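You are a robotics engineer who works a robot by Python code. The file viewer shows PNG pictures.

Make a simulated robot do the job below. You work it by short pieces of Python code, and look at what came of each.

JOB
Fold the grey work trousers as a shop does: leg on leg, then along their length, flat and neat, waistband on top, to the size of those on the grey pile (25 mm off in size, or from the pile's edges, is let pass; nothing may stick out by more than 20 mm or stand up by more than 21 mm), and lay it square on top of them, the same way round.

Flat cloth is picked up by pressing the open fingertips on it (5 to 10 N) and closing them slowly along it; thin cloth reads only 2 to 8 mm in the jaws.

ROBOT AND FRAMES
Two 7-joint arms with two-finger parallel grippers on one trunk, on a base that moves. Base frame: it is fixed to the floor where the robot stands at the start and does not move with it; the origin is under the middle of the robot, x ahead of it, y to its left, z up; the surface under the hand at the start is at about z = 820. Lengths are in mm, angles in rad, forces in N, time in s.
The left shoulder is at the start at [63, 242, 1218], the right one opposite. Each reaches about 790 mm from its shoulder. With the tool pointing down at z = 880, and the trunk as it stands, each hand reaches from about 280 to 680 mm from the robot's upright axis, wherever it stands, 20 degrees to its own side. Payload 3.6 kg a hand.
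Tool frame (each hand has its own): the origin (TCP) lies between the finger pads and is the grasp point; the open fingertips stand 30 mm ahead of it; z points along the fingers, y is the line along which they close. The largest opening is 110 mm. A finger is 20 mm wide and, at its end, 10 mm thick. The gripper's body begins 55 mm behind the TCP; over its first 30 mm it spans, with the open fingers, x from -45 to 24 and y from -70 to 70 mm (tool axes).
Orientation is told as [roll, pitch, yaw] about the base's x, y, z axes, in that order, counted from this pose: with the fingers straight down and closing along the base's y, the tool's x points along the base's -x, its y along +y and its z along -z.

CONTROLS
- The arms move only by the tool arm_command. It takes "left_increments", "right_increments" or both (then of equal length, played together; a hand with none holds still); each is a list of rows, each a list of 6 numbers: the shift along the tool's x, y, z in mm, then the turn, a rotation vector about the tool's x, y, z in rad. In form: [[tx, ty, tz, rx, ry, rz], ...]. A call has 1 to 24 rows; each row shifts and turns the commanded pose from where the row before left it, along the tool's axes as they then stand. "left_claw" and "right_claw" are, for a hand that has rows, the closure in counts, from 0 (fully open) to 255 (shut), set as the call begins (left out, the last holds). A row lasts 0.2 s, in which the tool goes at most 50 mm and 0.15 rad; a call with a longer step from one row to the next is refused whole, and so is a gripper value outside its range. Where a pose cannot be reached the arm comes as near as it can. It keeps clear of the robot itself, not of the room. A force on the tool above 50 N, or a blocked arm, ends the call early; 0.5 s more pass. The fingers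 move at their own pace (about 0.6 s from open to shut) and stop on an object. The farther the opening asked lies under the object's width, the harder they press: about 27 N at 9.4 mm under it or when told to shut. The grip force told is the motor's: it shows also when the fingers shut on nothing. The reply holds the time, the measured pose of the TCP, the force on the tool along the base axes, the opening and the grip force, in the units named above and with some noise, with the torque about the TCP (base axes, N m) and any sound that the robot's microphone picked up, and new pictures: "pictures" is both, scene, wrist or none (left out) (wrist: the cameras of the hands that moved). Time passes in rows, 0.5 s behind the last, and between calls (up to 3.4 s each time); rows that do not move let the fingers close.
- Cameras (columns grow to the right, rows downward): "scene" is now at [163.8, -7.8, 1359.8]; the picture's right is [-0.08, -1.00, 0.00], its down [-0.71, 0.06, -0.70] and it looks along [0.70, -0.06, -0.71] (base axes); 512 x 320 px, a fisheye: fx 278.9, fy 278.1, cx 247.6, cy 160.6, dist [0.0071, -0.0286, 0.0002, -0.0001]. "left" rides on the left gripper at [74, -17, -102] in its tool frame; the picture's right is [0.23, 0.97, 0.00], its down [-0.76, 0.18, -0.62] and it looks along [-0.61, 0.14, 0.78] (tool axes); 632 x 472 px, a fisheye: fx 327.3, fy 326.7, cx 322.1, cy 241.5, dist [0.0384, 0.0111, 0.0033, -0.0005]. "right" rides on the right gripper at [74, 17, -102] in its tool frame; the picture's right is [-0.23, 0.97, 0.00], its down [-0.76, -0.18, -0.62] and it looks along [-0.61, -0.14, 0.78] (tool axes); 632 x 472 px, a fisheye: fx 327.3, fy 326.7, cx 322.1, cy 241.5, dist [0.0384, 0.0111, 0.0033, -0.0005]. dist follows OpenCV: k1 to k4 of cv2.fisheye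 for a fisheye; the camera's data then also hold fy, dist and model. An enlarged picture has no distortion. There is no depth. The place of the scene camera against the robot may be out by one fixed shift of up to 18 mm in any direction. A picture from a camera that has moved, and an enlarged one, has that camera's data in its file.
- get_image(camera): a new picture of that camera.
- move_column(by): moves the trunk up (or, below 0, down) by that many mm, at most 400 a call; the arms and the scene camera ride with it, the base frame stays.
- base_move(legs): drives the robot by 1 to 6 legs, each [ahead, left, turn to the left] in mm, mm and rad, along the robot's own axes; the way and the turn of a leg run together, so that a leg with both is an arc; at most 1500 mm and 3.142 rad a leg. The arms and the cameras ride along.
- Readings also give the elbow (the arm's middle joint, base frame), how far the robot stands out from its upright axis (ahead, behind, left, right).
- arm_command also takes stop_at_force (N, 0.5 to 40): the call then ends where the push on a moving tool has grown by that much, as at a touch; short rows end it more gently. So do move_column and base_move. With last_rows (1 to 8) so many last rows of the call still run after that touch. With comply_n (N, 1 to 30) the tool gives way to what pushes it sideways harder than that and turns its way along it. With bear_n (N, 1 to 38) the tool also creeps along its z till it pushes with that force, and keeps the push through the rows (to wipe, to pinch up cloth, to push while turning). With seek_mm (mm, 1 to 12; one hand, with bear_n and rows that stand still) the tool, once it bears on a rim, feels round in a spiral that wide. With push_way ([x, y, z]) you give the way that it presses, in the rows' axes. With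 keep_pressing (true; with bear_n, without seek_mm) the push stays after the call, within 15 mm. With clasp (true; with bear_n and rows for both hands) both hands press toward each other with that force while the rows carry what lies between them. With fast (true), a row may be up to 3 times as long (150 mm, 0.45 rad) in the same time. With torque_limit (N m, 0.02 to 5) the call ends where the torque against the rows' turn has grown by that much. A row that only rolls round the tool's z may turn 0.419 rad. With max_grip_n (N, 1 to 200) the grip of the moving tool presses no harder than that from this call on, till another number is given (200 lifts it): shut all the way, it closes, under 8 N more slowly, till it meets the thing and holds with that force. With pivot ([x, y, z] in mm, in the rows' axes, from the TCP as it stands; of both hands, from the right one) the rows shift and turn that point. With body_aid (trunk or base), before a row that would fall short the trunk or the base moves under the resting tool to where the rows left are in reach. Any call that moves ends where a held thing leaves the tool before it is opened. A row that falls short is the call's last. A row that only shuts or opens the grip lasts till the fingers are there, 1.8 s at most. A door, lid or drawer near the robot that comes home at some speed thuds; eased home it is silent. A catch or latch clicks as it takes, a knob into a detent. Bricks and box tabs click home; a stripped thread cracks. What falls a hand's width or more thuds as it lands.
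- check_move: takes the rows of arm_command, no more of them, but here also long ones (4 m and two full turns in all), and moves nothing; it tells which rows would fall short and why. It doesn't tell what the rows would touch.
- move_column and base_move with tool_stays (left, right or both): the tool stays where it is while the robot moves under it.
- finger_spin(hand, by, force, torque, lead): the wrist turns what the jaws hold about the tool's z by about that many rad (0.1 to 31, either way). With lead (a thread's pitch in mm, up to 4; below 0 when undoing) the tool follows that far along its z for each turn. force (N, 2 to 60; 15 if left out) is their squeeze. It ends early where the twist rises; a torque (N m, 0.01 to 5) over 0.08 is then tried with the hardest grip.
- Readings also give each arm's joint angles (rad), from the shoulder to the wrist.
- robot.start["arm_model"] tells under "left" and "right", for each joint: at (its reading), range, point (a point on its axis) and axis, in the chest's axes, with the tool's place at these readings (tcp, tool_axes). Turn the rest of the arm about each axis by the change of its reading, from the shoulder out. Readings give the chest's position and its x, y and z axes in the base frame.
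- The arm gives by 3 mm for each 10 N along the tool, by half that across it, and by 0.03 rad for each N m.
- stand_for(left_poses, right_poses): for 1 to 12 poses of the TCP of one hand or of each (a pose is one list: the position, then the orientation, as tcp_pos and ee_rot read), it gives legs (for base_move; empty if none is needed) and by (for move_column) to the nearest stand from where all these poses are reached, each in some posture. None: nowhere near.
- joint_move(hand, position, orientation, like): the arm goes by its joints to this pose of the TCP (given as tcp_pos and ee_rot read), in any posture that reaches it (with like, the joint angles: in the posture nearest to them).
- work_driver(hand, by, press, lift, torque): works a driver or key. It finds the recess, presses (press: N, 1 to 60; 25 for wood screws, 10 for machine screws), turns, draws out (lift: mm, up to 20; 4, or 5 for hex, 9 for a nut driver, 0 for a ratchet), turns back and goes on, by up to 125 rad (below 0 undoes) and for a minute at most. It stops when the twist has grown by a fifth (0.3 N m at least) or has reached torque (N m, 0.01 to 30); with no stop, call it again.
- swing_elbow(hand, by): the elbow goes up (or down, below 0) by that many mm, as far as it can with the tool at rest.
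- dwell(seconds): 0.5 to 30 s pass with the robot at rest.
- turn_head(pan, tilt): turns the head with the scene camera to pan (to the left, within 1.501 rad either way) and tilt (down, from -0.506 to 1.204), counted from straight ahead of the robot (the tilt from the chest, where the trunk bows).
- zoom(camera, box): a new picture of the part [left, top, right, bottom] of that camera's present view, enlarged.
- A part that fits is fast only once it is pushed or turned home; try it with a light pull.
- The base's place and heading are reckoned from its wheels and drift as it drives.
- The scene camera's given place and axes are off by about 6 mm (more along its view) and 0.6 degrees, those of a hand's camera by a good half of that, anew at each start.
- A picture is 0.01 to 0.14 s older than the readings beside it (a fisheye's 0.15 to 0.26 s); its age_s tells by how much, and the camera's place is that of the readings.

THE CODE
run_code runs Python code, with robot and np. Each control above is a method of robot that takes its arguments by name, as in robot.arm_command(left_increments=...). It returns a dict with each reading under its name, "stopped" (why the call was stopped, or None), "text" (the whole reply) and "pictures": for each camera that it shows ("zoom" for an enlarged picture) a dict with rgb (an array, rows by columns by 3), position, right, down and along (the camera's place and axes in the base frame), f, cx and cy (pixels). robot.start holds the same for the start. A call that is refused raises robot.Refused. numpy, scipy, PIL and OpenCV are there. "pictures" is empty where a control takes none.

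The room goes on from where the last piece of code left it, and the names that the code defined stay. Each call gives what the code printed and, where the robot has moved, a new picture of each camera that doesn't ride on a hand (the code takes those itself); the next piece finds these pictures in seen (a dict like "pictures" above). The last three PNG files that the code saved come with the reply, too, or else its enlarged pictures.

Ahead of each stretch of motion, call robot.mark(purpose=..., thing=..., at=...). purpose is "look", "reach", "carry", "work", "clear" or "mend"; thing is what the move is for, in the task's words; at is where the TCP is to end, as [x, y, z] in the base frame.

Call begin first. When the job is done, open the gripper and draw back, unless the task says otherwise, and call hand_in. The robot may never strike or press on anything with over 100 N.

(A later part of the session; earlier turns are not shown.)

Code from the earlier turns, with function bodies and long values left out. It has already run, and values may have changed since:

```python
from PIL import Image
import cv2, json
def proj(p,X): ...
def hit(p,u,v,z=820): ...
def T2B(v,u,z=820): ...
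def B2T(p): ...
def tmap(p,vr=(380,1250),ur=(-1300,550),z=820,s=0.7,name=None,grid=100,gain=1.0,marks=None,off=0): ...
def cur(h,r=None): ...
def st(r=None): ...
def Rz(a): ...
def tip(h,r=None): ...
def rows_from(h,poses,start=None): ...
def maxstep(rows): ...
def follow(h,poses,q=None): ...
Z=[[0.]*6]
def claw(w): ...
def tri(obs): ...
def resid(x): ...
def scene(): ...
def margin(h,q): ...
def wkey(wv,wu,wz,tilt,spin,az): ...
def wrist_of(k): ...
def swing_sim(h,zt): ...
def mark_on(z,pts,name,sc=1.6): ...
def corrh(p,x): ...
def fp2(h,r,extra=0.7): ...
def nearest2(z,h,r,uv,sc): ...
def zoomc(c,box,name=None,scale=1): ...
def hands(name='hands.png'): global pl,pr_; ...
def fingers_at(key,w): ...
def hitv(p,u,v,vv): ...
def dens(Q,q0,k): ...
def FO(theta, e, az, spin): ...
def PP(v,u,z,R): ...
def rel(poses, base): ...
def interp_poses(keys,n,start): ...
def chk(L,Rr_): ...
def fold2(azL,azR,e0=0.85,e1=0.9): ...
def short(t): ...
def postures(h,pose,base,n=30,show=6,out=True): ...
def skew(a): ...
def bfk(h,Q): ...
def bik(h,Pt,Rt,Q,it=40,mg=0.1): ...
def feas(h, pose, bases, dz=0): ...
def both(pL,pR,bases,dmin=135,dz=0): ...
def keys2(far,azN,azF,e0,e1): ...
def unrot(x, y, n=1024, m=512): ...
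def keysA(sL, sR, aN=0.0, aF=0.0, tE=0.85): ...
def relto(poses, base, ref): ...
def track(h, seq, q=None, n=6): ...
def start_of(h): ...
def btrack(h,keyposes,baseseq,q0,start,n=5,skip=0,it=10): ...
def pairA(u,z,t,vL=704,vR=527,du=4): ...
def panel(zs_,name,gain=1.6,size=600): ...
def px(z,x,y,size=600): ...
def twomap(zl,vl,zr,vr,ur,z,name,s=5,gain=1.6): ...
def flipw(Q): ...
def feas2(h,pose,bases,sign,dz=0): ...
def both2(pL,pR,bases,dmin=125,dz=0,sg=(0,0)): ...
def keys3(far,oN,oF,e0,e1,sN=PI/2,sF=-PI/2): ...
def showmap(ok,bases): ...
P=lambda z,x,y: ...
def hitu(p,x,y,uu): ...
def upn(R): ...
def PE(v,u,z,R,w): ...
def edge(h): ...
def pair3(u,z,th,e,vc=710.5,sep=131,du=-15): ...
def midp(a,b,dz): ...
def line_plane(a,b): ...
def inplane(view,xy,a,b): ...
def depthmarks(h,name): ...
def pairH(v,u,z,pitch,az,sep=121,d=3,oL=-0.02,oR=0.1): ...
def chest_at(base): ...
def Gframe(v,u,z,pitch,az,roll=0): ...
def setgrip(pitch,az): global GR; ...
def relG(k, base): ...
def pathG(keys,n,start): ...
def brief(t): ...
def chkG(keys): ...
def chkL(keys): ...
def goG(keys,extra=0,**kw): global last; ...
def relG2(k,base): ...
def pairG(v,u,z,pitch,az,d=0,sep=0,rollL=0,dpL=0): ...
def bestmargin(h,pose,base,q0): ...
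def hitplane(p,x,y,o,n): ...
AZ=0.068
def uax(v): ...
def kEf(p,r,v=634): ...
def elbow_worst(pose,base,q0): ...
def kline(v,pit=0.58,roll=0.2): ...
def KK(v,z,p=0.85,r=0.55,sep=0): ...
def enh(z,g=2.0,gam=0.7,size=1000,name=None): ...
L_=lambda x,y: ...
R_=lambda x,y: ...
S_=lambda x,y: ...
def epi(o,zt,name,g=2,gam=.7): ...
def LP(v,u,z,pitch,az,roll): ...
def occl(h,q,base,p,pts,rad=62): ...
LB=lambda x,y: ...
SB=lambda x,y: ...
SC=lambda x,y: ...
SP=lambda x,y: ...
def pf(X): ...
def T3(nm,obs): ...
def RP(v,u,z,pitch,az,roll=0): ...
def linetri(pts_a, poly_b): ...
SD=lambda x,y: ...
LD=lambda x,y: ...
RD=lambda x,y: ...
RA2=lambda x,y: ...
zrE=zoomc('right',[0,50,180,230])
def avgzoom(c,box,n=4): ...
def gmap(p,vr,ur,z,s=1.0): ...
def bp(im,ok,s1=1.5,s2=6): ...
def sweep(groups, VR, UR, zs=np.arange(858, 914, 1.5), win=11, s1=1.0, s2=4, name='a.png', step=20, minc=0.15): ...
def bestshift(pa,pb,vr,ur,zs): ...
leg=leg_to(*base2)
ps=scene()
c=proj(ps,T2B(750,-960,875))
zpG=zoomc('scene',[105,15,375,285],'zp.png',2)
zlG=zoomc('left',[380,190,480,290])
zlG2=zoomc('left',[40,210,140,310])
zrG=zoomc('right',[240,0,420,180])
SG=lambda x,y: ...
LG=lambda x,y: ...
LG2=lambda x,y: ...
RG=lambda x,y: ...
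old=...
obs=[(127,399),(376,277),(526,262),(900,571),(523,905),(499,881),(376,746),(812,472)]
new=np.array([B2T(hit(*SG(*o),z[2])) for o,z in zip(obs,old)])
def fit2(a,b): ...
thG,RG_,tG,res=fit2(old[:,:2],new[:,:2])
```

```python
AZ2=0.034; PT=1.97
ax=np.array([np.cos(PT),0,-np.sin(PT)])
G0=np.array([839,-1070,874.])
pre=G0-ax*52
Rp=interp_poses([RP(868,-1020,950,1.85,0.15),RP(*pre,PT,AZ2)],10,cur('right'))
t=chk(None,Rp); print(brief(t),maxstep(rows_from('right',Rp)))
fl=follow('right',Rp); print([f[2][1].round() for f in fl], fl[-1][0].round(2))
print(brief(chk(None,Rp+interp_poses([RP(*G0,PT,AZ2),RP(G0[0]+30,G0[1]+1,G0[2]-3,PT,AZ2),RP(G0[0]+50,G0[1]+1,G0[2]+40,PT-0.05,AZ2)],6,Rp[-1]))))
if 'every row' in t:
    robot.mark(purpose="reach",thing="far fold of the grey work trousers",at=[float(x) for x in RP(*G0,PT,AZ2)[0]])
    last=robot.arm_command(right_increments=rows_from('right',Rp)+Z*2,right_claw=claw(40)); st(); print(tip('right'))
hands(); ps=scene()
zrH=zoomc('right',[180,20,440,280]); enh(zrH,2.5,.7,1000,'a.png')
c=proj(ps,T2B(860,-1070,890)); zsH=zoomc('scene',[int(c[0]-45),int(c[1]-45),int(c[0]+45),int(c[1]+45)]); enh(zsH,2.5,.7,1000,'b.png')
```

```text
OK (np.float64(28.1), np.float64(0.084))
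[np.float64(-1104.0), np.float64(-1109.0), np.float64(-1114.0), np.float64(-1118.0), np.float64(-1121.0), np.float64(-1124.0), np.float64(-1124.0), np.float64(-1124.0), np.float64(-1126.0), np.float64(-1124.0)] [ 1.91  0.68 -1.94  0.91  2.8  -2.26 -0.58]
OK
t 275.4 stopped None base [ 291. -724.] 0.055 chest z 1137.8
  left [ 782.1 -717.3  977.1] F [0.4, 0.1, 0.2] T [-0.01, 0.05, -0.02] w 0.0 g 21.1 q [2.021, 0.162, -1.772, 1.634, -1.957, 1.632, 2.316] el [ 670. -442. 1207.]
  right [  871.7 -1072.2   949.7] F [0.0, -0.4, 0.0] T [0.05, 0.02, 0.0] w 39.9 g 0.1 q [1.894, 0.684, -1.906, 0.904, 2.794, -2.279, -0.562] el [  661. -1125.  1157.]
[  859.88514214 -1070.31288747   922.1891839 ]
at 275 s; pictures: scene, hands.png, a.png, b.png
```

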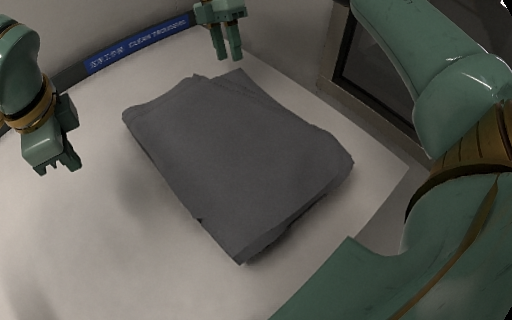

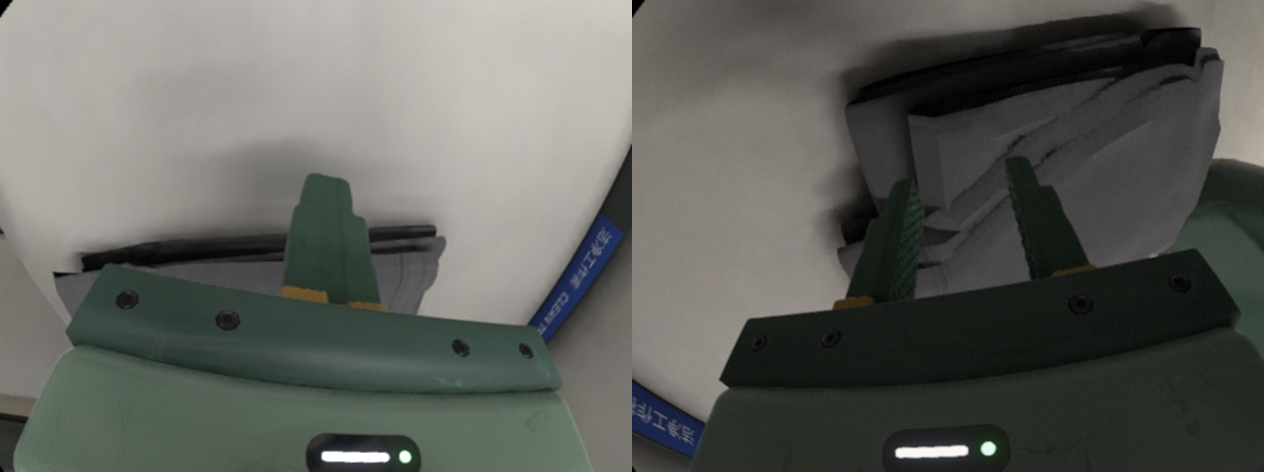

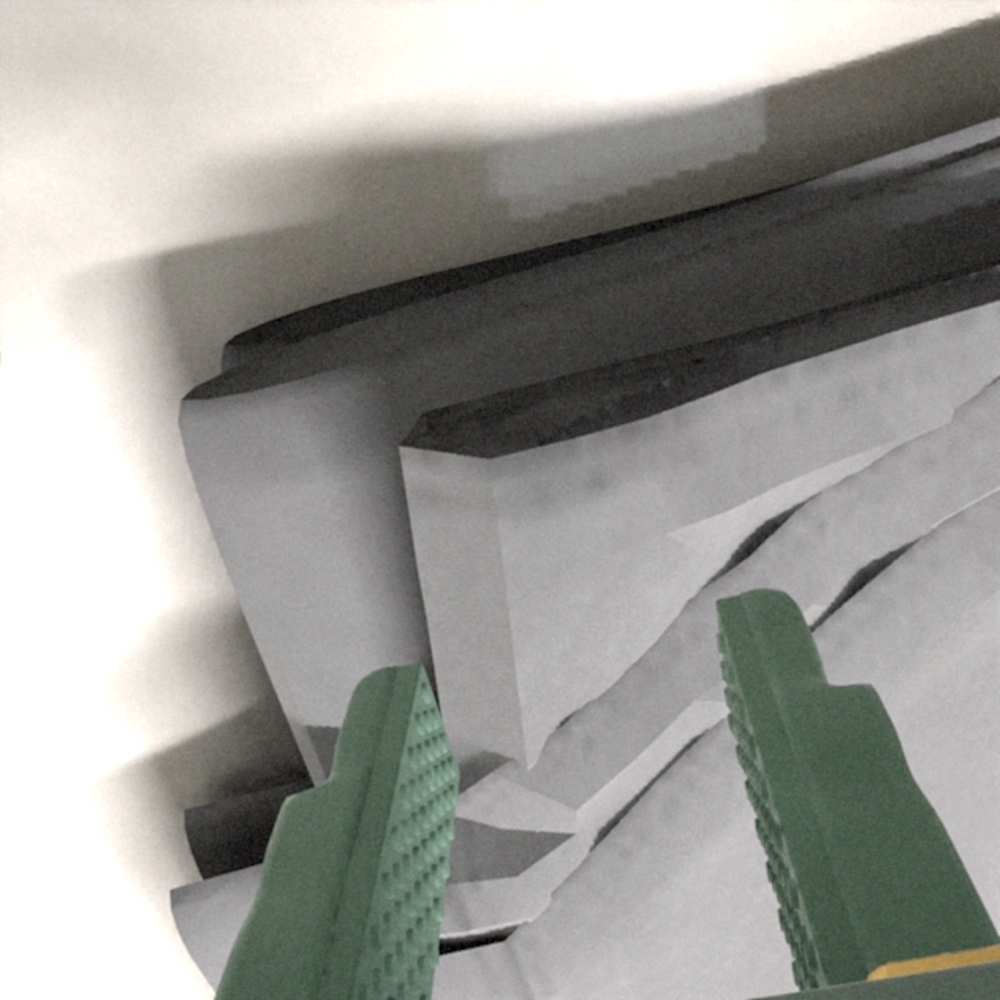

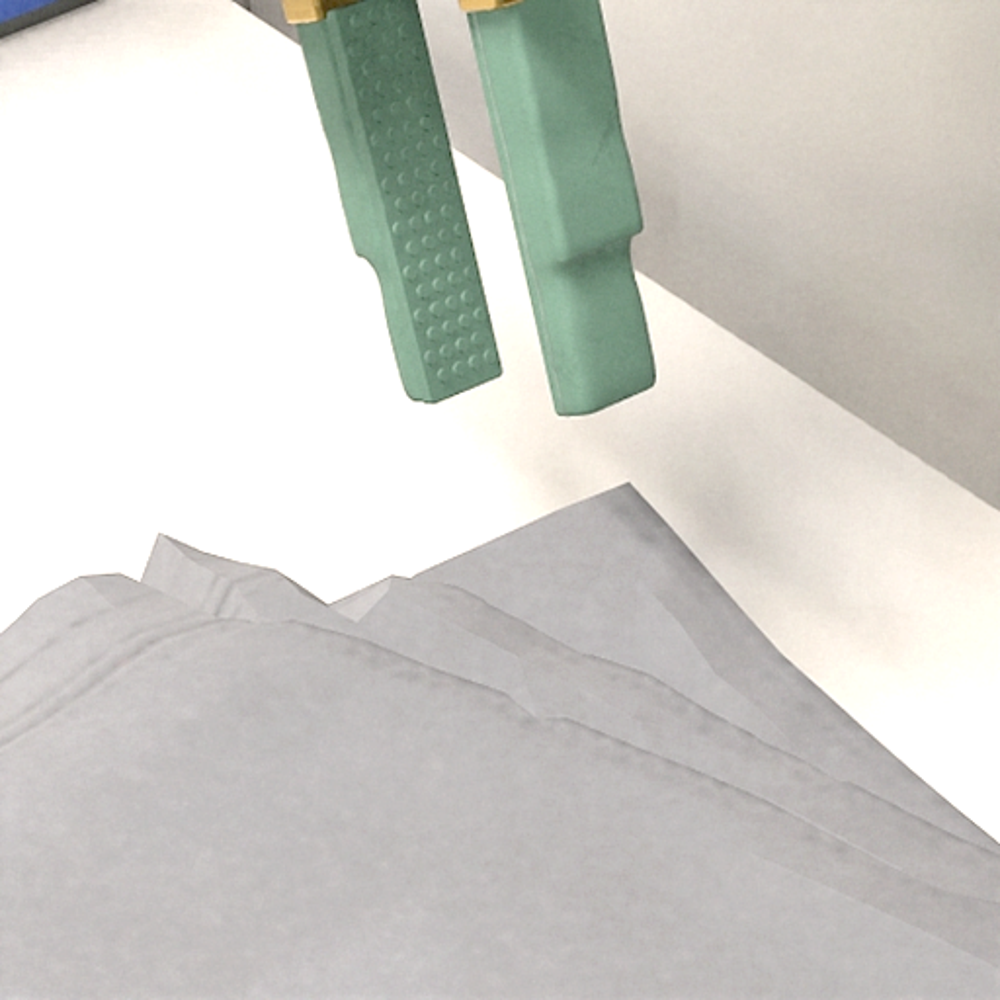

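```python
RH=lambda x,y: px(zrH,x,y,1000); SH=lambda x,y: px(zsH,x,y,1000)
print('nose',tri([RH(399,446),SH(629,483)]),'ridge',tri([RH(490,458),SH(629,483)]))
print('und leg corner',tri([RH(511,759),SH(394,576)]),tri([RH(577,809),SH(355,622)]))
p_,R_r=cur('right')
for s_ in (1,-1):
    for xx in (10,-10):
        X=p_+R_r@np.array([xx,s_*20,30]); print(s_,xx,B2T(X).round(1),(proj(zsH,X)*1000/zsH['rgb'].shape[1]).round(),(proj(zrH,X)*1000/zrH['rgb'].shape[1]).round())
for nm,o in dict(nose=RH(399,446),ridge=RH(490,458),under=RH(423,411),pileB=RH(181,401),nose2=RH(436,700),ridge2=RH(526,766),topedge=RH(760,377)).items():
    print(nm,[(z,B2T(hit(*o,z))[:2].round().tolist()) for z in (850,865,872,880,889,895)])
# same points in the earlier view from the near side (old frame -> new frame)
def mvcam(p,th,R,t):
    q=dict(p); X=B2T(p['position']); Y=R@X[:2]+t; q['position']=T2B(Y[0],Y[1],X[2])
    for k in ('right','down','along'): q[k]=Rz(th)@np.array(p[k])
    return q
zE=mvcam(zrE,thG,RG_,tG+np.array([-4,4.5]))
print(tri([px(zE,218,544,1000),RH(399,446)]),tri([px(zE,218,544,1000),RH(490,458)]),tri([px(zE,244,524,1000),RH(423,411)]),tri([px(zE,244,524,1000),RH(399,446)]),tri([px(zE,251,467,1000),RH(181,401)]))
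```

```text
nose (array([  866.3, -1100.8,   887.4]), array([3.8, 3.8])) ridge (array([  856.6, -1096.1,   894.5]), array([1.4, 1.4]))
und leg corner (array([  863.7, -1040.6,   892.3]), array([0.6, 0.6])) (array([  853.9, -1024.5,   894.2]), array([1.4, 1.4]))
1 10 [  842.  -1081.9   929.1] [612. 397.] [706. 598.]
1 -10 [  841.  -1062.    930.9] [537. 429.] [724. 724.]
-1 10 [  878.7 -1078.7   913.5] [492. 387.] [420. 658.]
-1 -10 [  877.8 -1058.8   915.3] [419. 417.] [460. 775.]
nose [(850, [861.0, -1085.0]), (865, [864.0, -1090.0]), (872, [865.0, -1093.0]), (880, [867.0, -1095.0]), (889, [869.0, -1098.0]), (895, [870.0, -1101.0])]
ridge [(850, [844.0, -1078.0]), (865, [848.0, -1084.0]), (872, [851.0, -1086.0]), (880, [853.0, -1089.0]), (889, [856.0, -1093.0]), (895, [858.0, -1095.0])]
under [(850, [855.0, -1090.0]), (865, [858.0, -1095.0]), (872, [860.0, -1097.0]), (880, [862.0, -1099.0]), (889, [864.0, -1102.0]), (895, [866.0, -1104.0])]
pileB [(850, [895.0, -1102.0]), (865, [895.0, -1106.0]), (872, [895.0, -1108.0]), (880, [896.0, -1110.0]), (889, [896.0, -1112.0]), (895, [896.0, -1113.0])]
nose2 [(850, [866.0, -1032.0]), (865, [869.0, -1041.0]), (872, [870.0, -1045.0]), (880, [872.0, -1050.0]), (889, [873.0, -1056.0]), (895, [874.0, -1060.0])]
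ridge2 [(850, [849.0, -1006.0]), (865, [853.0, -1018.0]), (872, [855.0, -1023.0]), (880, [857.0, -1029.0]), (889, [860.0, -1036.0]), (895, [862.0, -1040.0])]
topedge [(850, [784.0, -1078.0]), (865, [794.0, -1083.0]), (872, [798.0, -1086.0]), (880, [803.0, -1089.0]), (889, [808.0, -1093.0]), (895, [812.0, -1095.0])]
(array([  867.4, -1093. ,   881. ]), array([2.6, 2.6])) (array([  855.6, -1092.3,   888.4]), array([0.4, 0.4])) (array([  861.3, -1095.6,   876.5]), array([2.5, 2.5])) (array([  866. , -1093.1,   874.5]), array([0.4, 0.4])) (array([  894.4, -1100.6,   845.5]), array([0.3, 0.3]))
at 275 s; pictures: none, as the robot has not moved
```

```python
G0=np.array([852,-1074,872.5])
Rp=interp_poses([RP(*(G0-ax*28),PT,AZ2),RP(*G0,PT,AZ2)],4,cur('right'))
t=chk(None,Rp); print(brief(t),maxstep(rows_from('right',Rp)))
if 'every row' in t:
    last=robot.arm_command(right_increments=rows_from('right',Rp)+Z*1,right_claw=claw(35)); st(); print(tip('right'))
    zrI=zoomc('right',[180,20,440,280]); 
    if abs(last['right_force'][2])<14:
        last=robot.arm_command(right_increments=Z*3,right_claw=255); st(); print(tip('right'))
hands(); ps=scene()
zrJ=zoomc('right',[180,20,440,280])
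Image.fromarray(np.hstack([np.array(enh(z_,2.5,.7,800)) for z_ in (zrI,zrJ)])).save('a.png')
zpJ=zoomc('scene',[105,15,375,285],'zp.png',2)
```

```text
OK (np.float64(13.1), np.float64(0.002))
t 276.7 stopped None base [ 291. -724.] 0.055 chest z 1137.9
  left [ 782.  -717.   977.1] F [0.3, -0.1, 0.1] T [0.01, 0.03, -0.01] w 0.0 g 20.9 q [2.021, 0.162, -1.772, 1.632, -1.958, 1.632, 2.316] el [ 670. -442. 1207.]
  right [  865.1 -1075.3   901.8] F [0.8, -0.7, 5.7] T [-0.02, -0.15, 0.03] w 34.6 g 0.1 q [1.812, 0.71, -1.909, 0.939, 2.677, -2.117, -0.668] el [  658. -1131.  1136.]
[  853.47207297 -1073.18281386   874.21467311]
t 277.7 stopped None base [ 291. -724.] 0.055 chest z 1137.9
  left [ 781.7 -716.9  977.3] F [0.1, 0.0, 0.0] T [0.0, 0.01, -0.01] w 0.0 g 21.2 q [2.021, 0.162, -1.772, 1.632, -1.958, 1.632, 2.316] el [ 670. -442. 1207.]
  right [  864.2 -1074.7   902.1] F [0.5, -0.3, 6.5] T [0.11, 0.08, -0.02] w 7.3 g 27.0 q [1.808, 0.705, -1.909, 0.927, 2.695, -2.131, -0.67] el [  659. -1129.  1135.]
[  852.35299176 -1072.3980325    874.62910164]
at 278 s; pictures: scene, hands.png, a.png, zp.png
```

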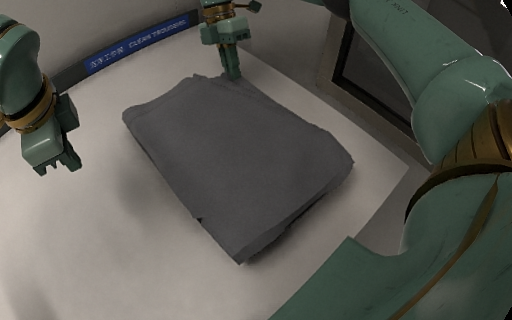

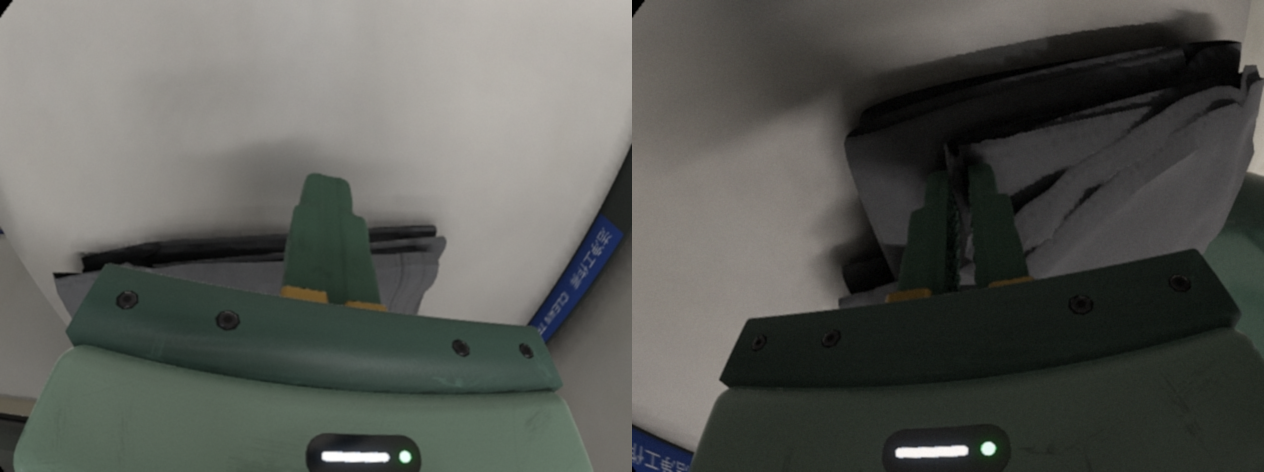

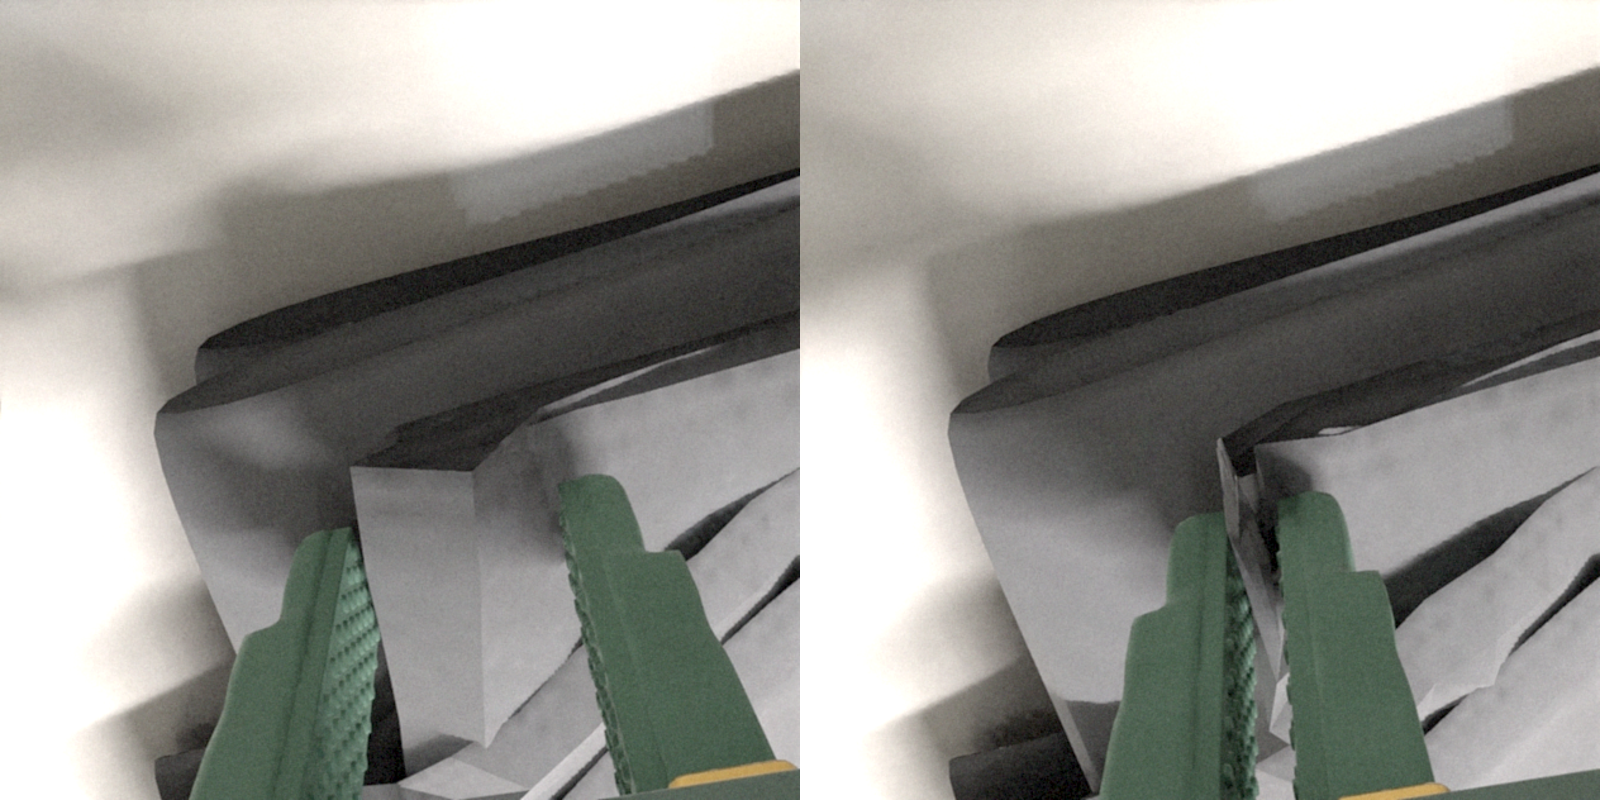

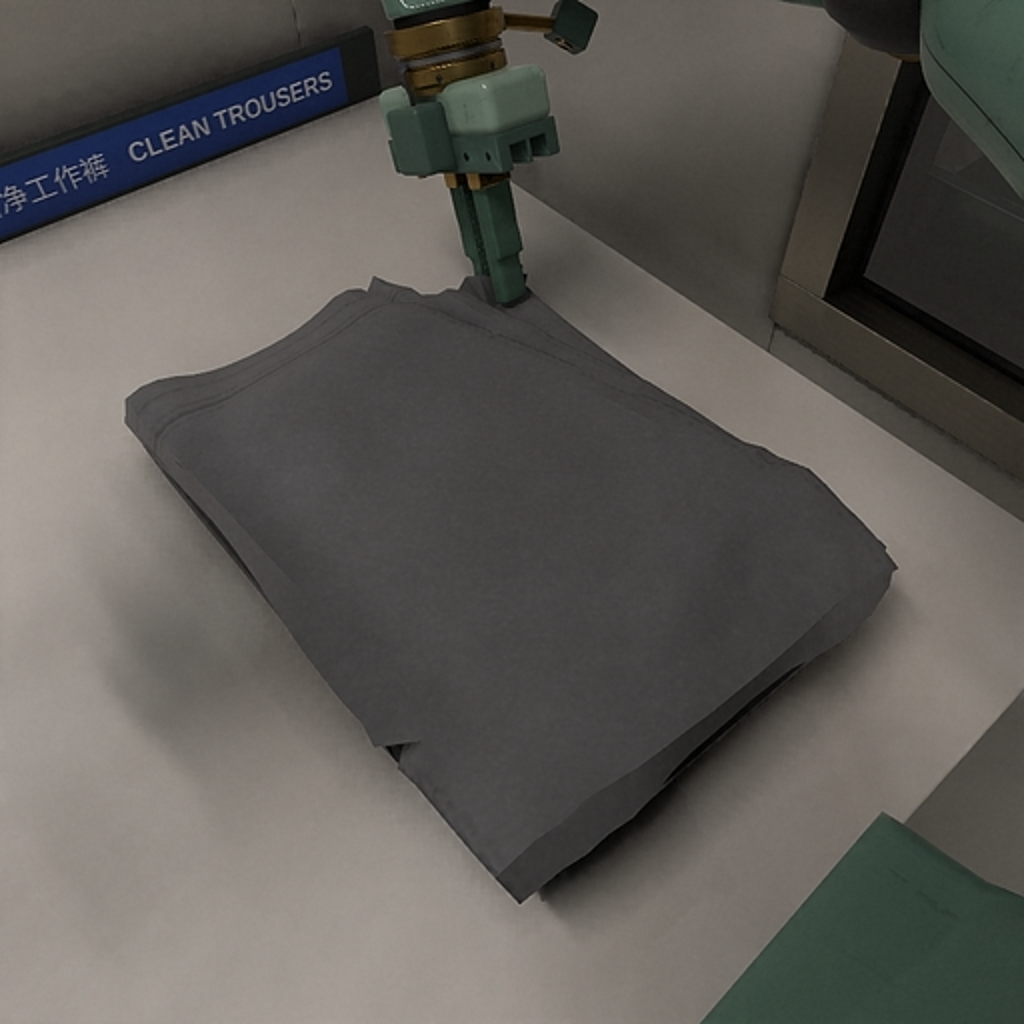

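```python
t0=tip('right')
Rp=[RP(t0[0]+dv,t0[1]+dv*AZ2,t0[2]+dz,PT,AZ2) for dv,dz in [(1,5),(4,8),(9,8),(14,8),(18,8),(20,8)]]
t=chk(None,Rp); print(brief(t))
if 'every row' in t:
    robot.mark(purpose="work",thing="folded grey work trousers, square on the grey pile",at=[float(x) for x in Rp[-1][0]])
    last=robot.arm_command(right_increments=rows_from('right',Rp)+Z*2); st(); print(tip('right'))
hands(); ps=scene()
zpK=zoomc('scene',[105,15,375,285],'zp.png',2)
def flow(za,zb,z=887):
    for v in (860,760,660,590):
        row=[]
        for u in (-880,-960,-1040):
            vr,ur=(v-30,v+30),(u-30,u+30); m=30
            a,oa=gmap(za,vr,ur,z); b,ob=gmap(zb,(vr[0]-m,vr[1]+m),(ur[0]-m,ur[1]+m),z)
            a=np.tanh(bp(a,oa,1,4)/.008).astype(np.float32); b=np.tanh(bp(b,ob,1,4)/.008).astype(np.float32)
            r=cv2.matchTemplate(b,a,cv2.TM_CCOEFF_NORMED); i=np.unravel_index(r.argmax(),r.shape); row.append((int(m-i[0]),int(m-i[1]),round(float(r.max()),2)))
        print(v,row)
flow(zpG,zpK)
a=tmap(zpG,(500,980),(-1150,-770),880,1.8,'m1.png',50,2.0); b=tmap(zpK,(500,980),(-1150,-770),880,1.8,'m2.png',50,2.0)
Image.fromarray(np.hstack([np.array(Image.open('m1.png')),np.array(Image.open('m2.png'))])).save('map.png')
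import os; os.remove('m1.png'); os.remove('m2.png')
```

```text
OK
t 279.4 stopped None base [ 291. -724.] 0.055 chest z 1137.7
  left [ 781.7 -717.1  977.5] F [0.1, 0.0, 0.1] T [-0.01, 0.02, -0.01] w 0.0 g 20.8 q [2.023, 0.162, -1.772, 1.634, -1.957, 1.632, 2.316] el [ 670. -442. 1207.]
  right [  882.2 -1073.9   907.8] F [-3.4, 1.7, 1.4] T [0.1, 0.11, -0.01] w 5.9 g 27.1 q [1.775, 0.623, -1.845, 0.766, 2.695, -2.224, -0.67] el [  671. -1107.  1128.]
[  870.45805842 -1072.06220493   880.2610523 ]
860 [(8, 2, 0.47), (8, 13, 0.21), (-12, -11, 0.31)]
760 [(8, -2, 0.51), (12, -3, 0.32), (16, -3, 0.39)]
660 [(9, -7, 0.48), (13, -8, 0.37), (17, -9, 0.35)]
590 [(9, -11, 0.4), (13, -12, 0.4), (17, -13, 0.51)]
at 279 s; pictures: scene, hands.png, zp.png, map.png
```

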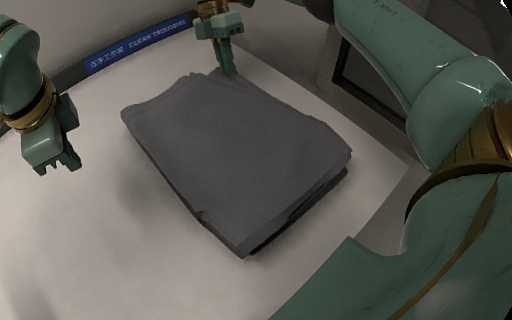

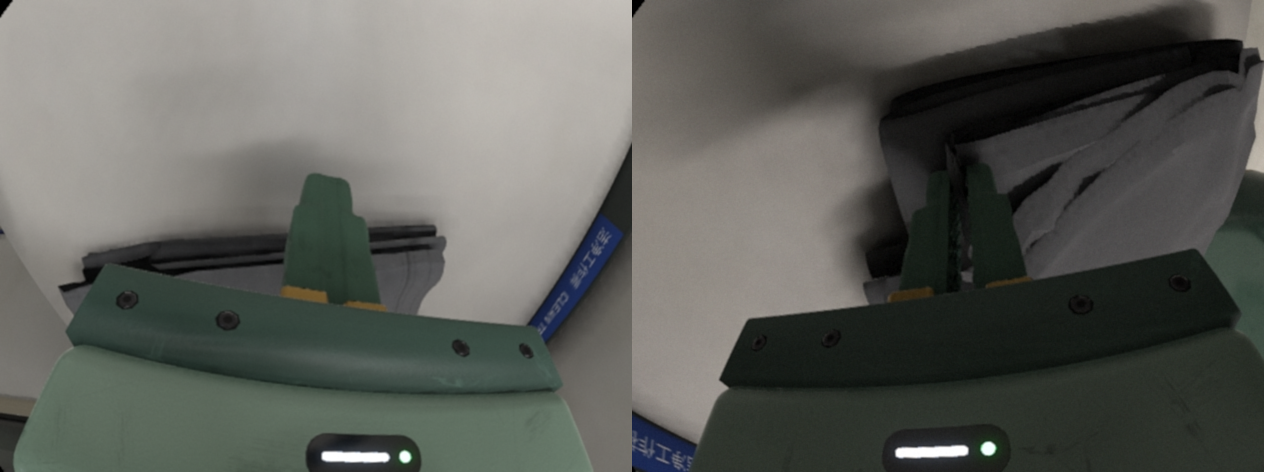

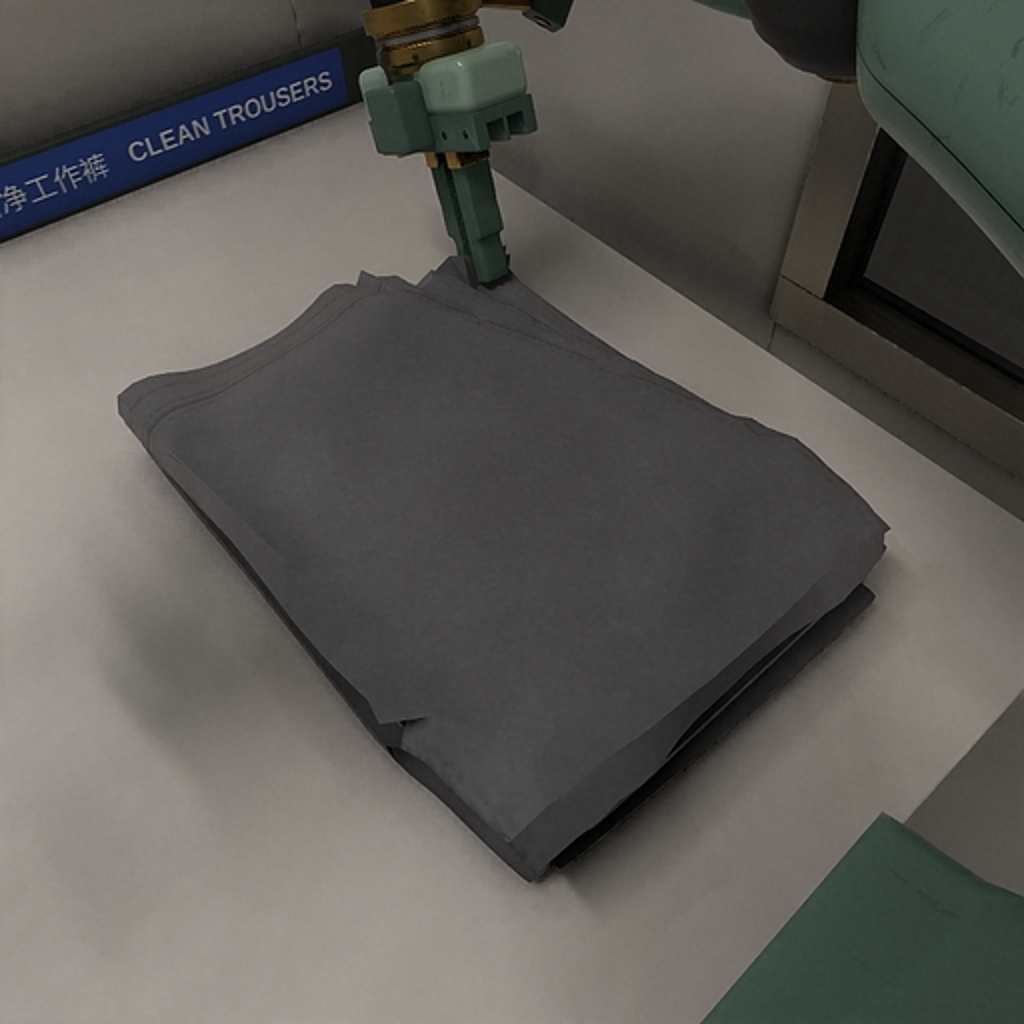

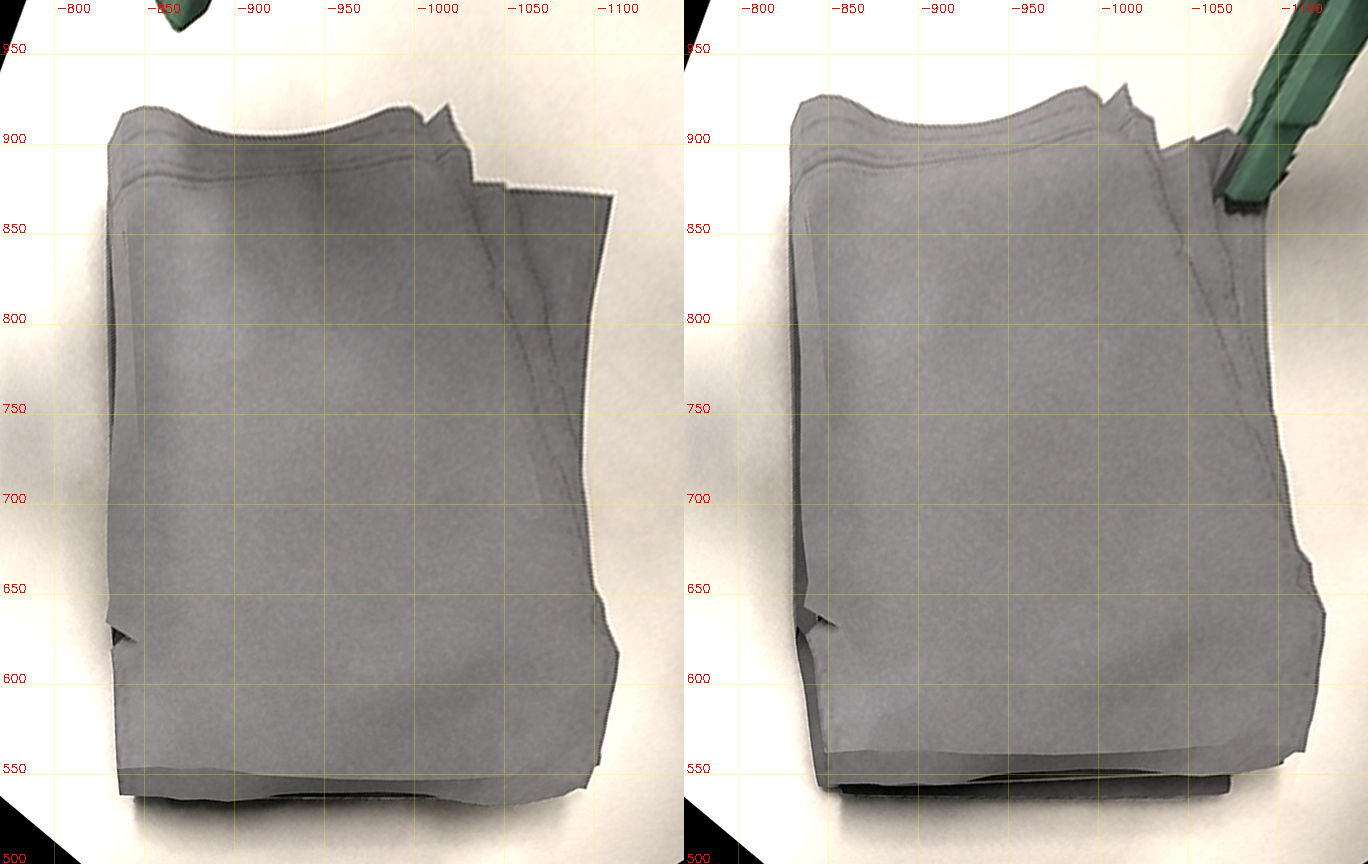

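```python
t0=tip('right')
Rp=[RP(t0[0]+dv,t0[1]+du,t0[2]+dz,PT,AZ2) for dv,du,dz in [(2,-1,0),(4,-2,0)]]
up=[RP(t0[0]+dv,t0[1]-2,t0[2]+dz,pt,AZ2) for dv,dz,pt in [(4,0,PT),(5,3,PT),(10,11,PT-0.03),(15,22,PT-0.09),(17,34,PT-0.17),(14,45,PT-0.25)]]
t=chk(None,Rp+up); print(brief(t))
if 'every row' in t:
    last=robot.arm_command(right_increments=rows_from('right',Rp)); print(tip('right'),last['right_width'],last['right_force'])
    robot.mark(purpose="clear",thing="folded grey work trousers on the grey pile",at=[float(x) for x in up[-1][0]])
    last=robot.arm_command(right_increments=rows_from('right',up)+Z*2,right_claw=claw(24)); st(); print(tip('right'))
hands(); ps=scene()
zpL=zoomc('scene',[105,15,375,285],'zp.png',2)
flow(zpG,zpL)
zrL=zoomc('right',[180,20,440,280])
c=proj(ps,T2B(875,-1060,890)); zsL=zoomc('scene',[int(c[0]-45),int(c[1]-45),int(c[0]+45),int(c[1]+45)])
Image.fromarray(np.hstack([np.array(enh(z_,2.5,.7,800)) for z_ in (zrL,zsL)])).save('a.png')
```

```text
OK
[  875.74318104 -1073.72300127   880.63605917] 5.9 [-3.0, 1.7, 0.9]
t 282.1 stopped None base [ 291. -724.] 0.055 chest z 1137.6
  left [ 782.1 -717.3  977.1] F [0.3, 0.1, 0.3] T [-0.02, 0.04, -0.01] w 0.0 g 21.0 q [2.021, 0.162, -1.772, 1.634, -1.957, 1.632, 2.314] el [ 670. -442. 1207.]
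  right [  889.3 -1077.1   955.2] F [-0.1, -0.3, 0.1] T [0.03, -0.02, 0.0] w 23.8 g 0.0 q [1.887, 0.833, -1.758, 1.134, 2.459, -1.988, -0.648] el [  635. -1161.  1156.]
[  885.09233733 -1074.79583075   925.58942835]
860 [(11, 0, 0.5), (18, -2, 0.2), (21, -1, 0.52)]
760 [(12, -5, 0.48), (17, -6, 0.36), (21, -6, 0.39)]
660 [(12, -10, 0.45), (17, -11, 0.4), (21, -12, 0.33)]
590 [(12, -14, 0.38), (17, -15, 0.39), (21, -16, 0.45)]
at 282 s; pictures: scene, hands.png, zp.png, a.png
```

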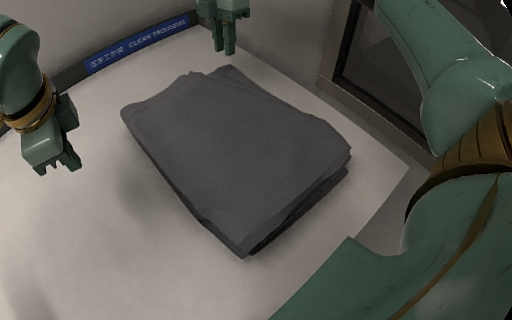

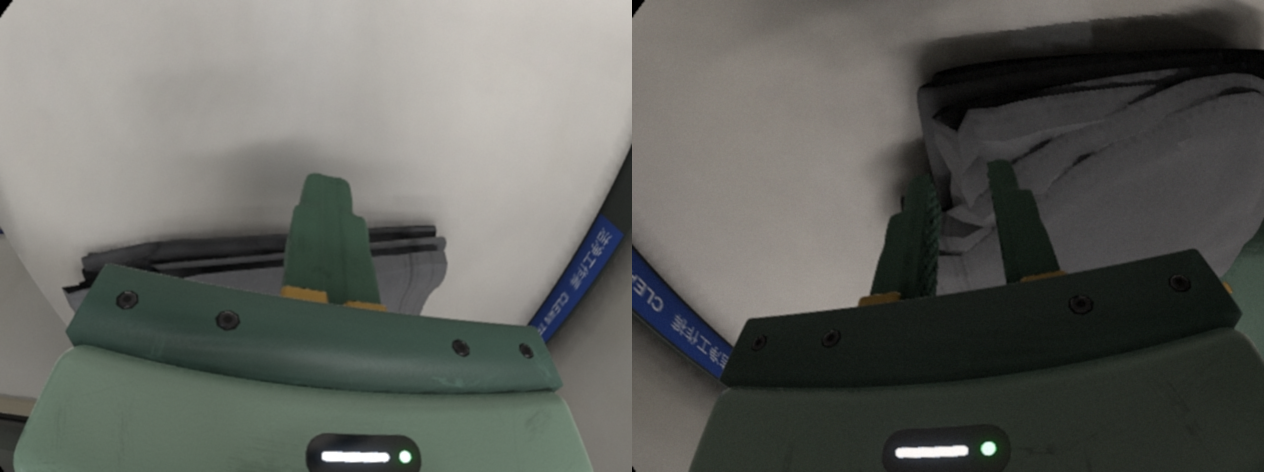

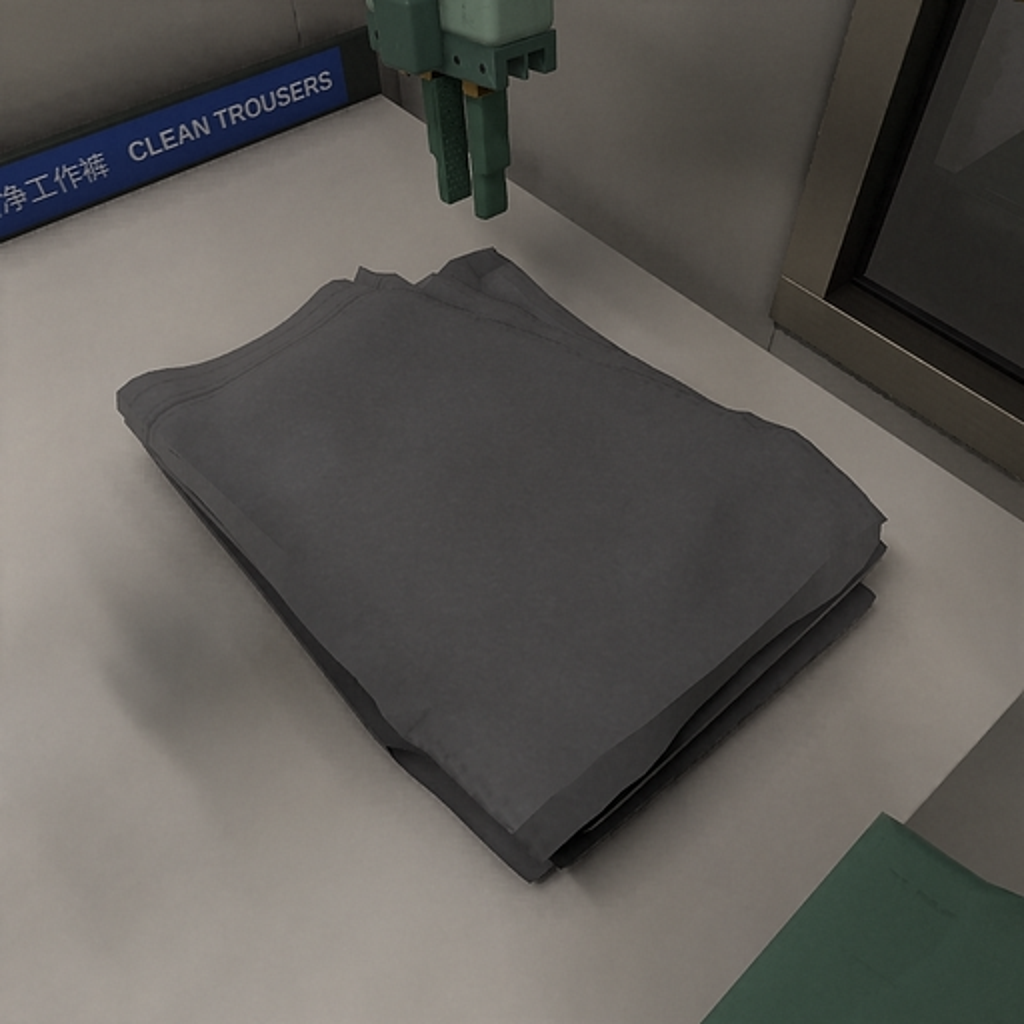

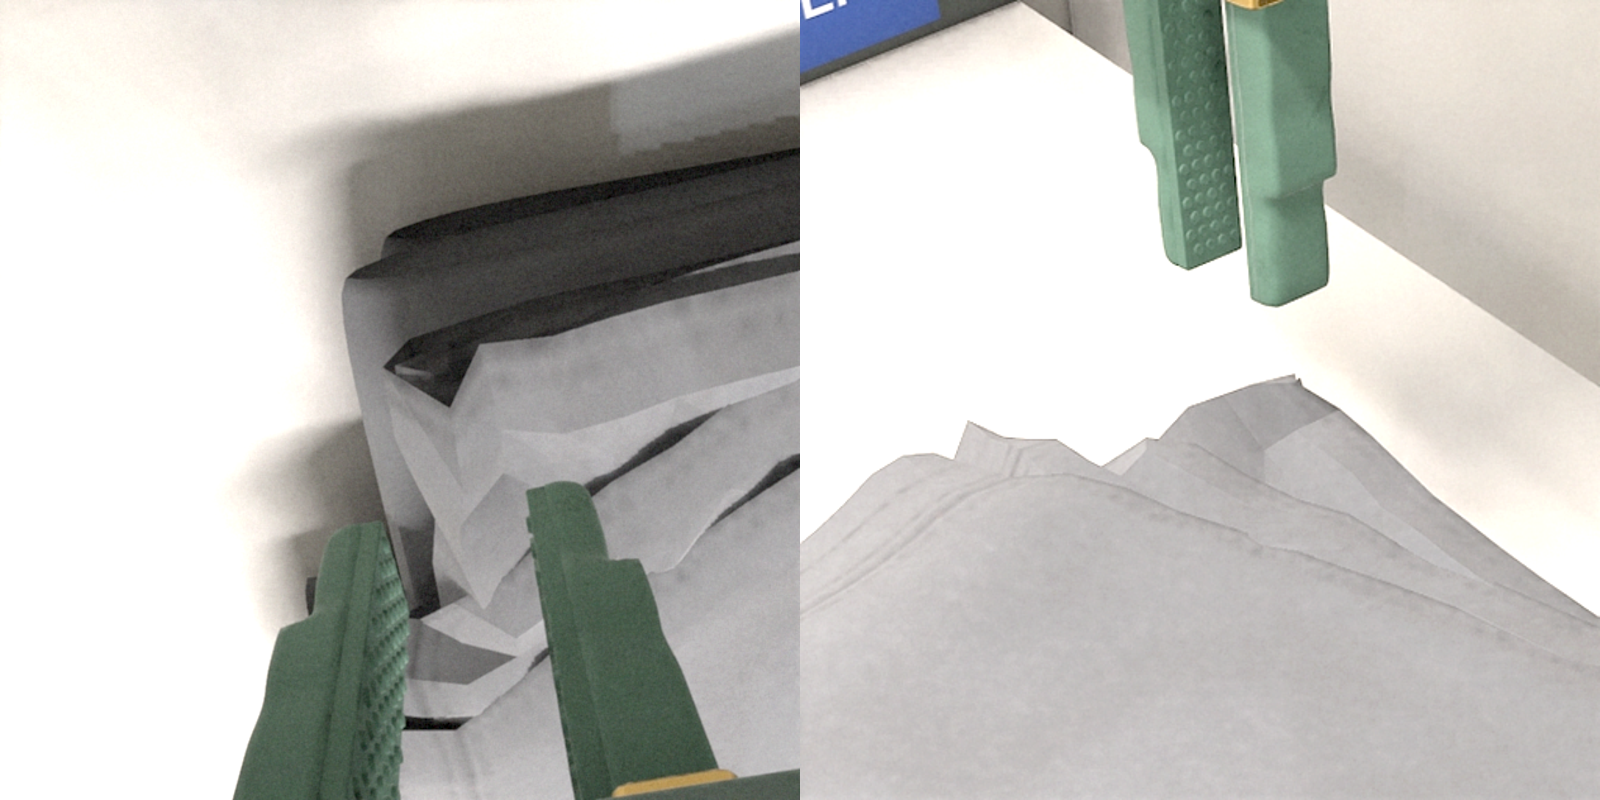

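```python
RL=lambda x,y: px(zrL,x,y,800); SL=lambda x,y: px(zsL,x-800,y,800)
for a_,b_ in [((450,407),(1299,380)),((384,367),(1294,374)),((450,407),(1294,374)),((479,344),(1340,411)),((462,528),(1224,395)),((457,525),(1189,407)),((502,474),(1264,452)),((504,431),(1294,431)),((472,596),(1147,438)),((517,637),(1120,473))]:
    print(a_,b_,tri([RL(*a_),SL(*b_)]))
```

```text
(450, 407) (1299, 380) (array([  879.3, -1088.8,   894.1]), array([1.3, 1.3]))
(384, 367) (1294, 374) (array([  890.5, -1095.9,   886.7]), array([0.9, 0.9]))
(450, 407) (1294, 374) (array([  880. , -1088.7,   895.4]), array([0.4, 0.4]))
(479, 344) (1340, 411) (array([  870.9, -1096.4,   885.2]), array([1.3, 1.3]))
(462, 528) (1224, 395) (array([  880.9, -1064.6,   899.3]), array([1.2, 1.2]))
(457, 525) (1189, 407) (array([  884.1, -1059.3,   894.4]), array([2.8, 2.8]))
(502, 474) (1264, 452) (array([  869.1, -1068. ,   886.1]), array([1.4, 1.4]))
(504, 431) (1294, 431) (array([  868.3, -1078.6,   888.3]), array([1., 1.]))
(472, 596) (1147, 438) (array([  881.8, -1041.5,   894.7]), array([0.9, 0.9]))
(517, 637) (1120, 473) (array([  872.7, -1026.8,   895.5]), array([1.4, 1.4]))
at 282 s; pictures: none, as the robot has not moved
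```

```python
vR2=[avgzoom('right',[400,30,632,262]),avgzoom('right',[300,60,540,300])]
vS2=[avgzoom('scene',[150,60,370,280])]
enh(dict(rgb=vR2[0]['rgb']),2.5,.7,1000,'b.png')
for vr,ur in [((680,760),(-1040,-960)),((790,850),(-1030,-960))]:
    print(bestshift(vR2[1],vS2[0],vr,ur,[883,886,889,892]))
```

```text
[(883, 0.09, np.int64(-2), np.int64(6)), (886, 0.6, np.int64(4), np.int64(-8)), (889, 0.66, np.int64(-1), np.int64(-4)), (892, 0.65, np.int64(-6), np.int64(1))]
[(883, 0.1, np.int64(-6), np.int64(-4)), (886, 0.27, np.int64(5), np.int64(-8)), (889, 0.25, np.int64(1), np.int64(-4)), (892, 0.22, np.int64(-3), np.int64(0))]
at 282 s; pictures: b.png
```

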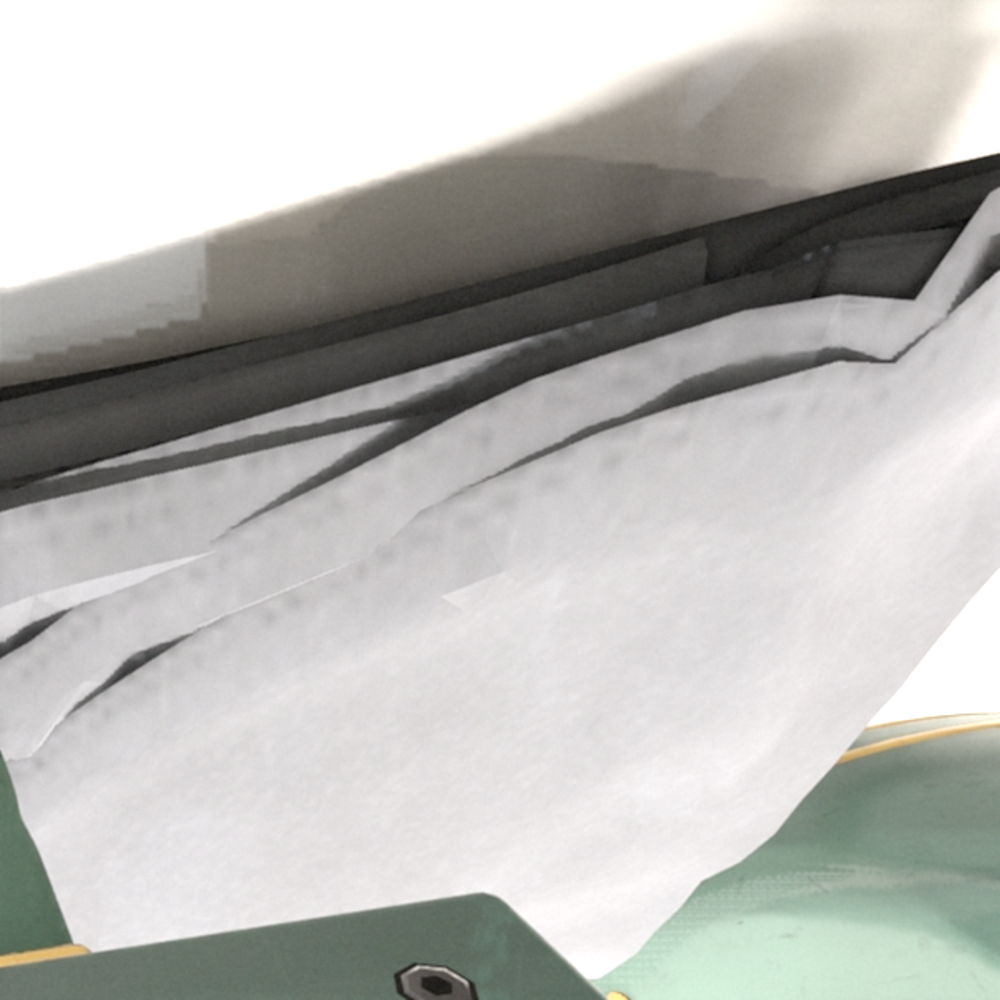

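```python
def shiftcam(p,dv,du): 
    q=dict(p); X=B2T(p['position']); q['position']=T2B(X[0]+dv,X[1]+du,X[2]); return q
vS2s=[shiftcam(vS2[0],0.5,4)]
print(bestshift(vR2[1],vS2s[0],(680,760),(-1040,-960),[887,889,891]))
H,Q=sweep([vR2,vS2s],(540,950),(-1130,-820),name='a.png',win=9,minc=0.22,zs=np.arange(866,912,1.0))
```

```text
[(887, 0.63, np.int64(3), np.int64(-3)), (889, 0.62, np.int64(-1), np.int64(0)), (891, 0.6, np.int64(-4), np.int64(3))]
at 282 s; pictures: a.png
```

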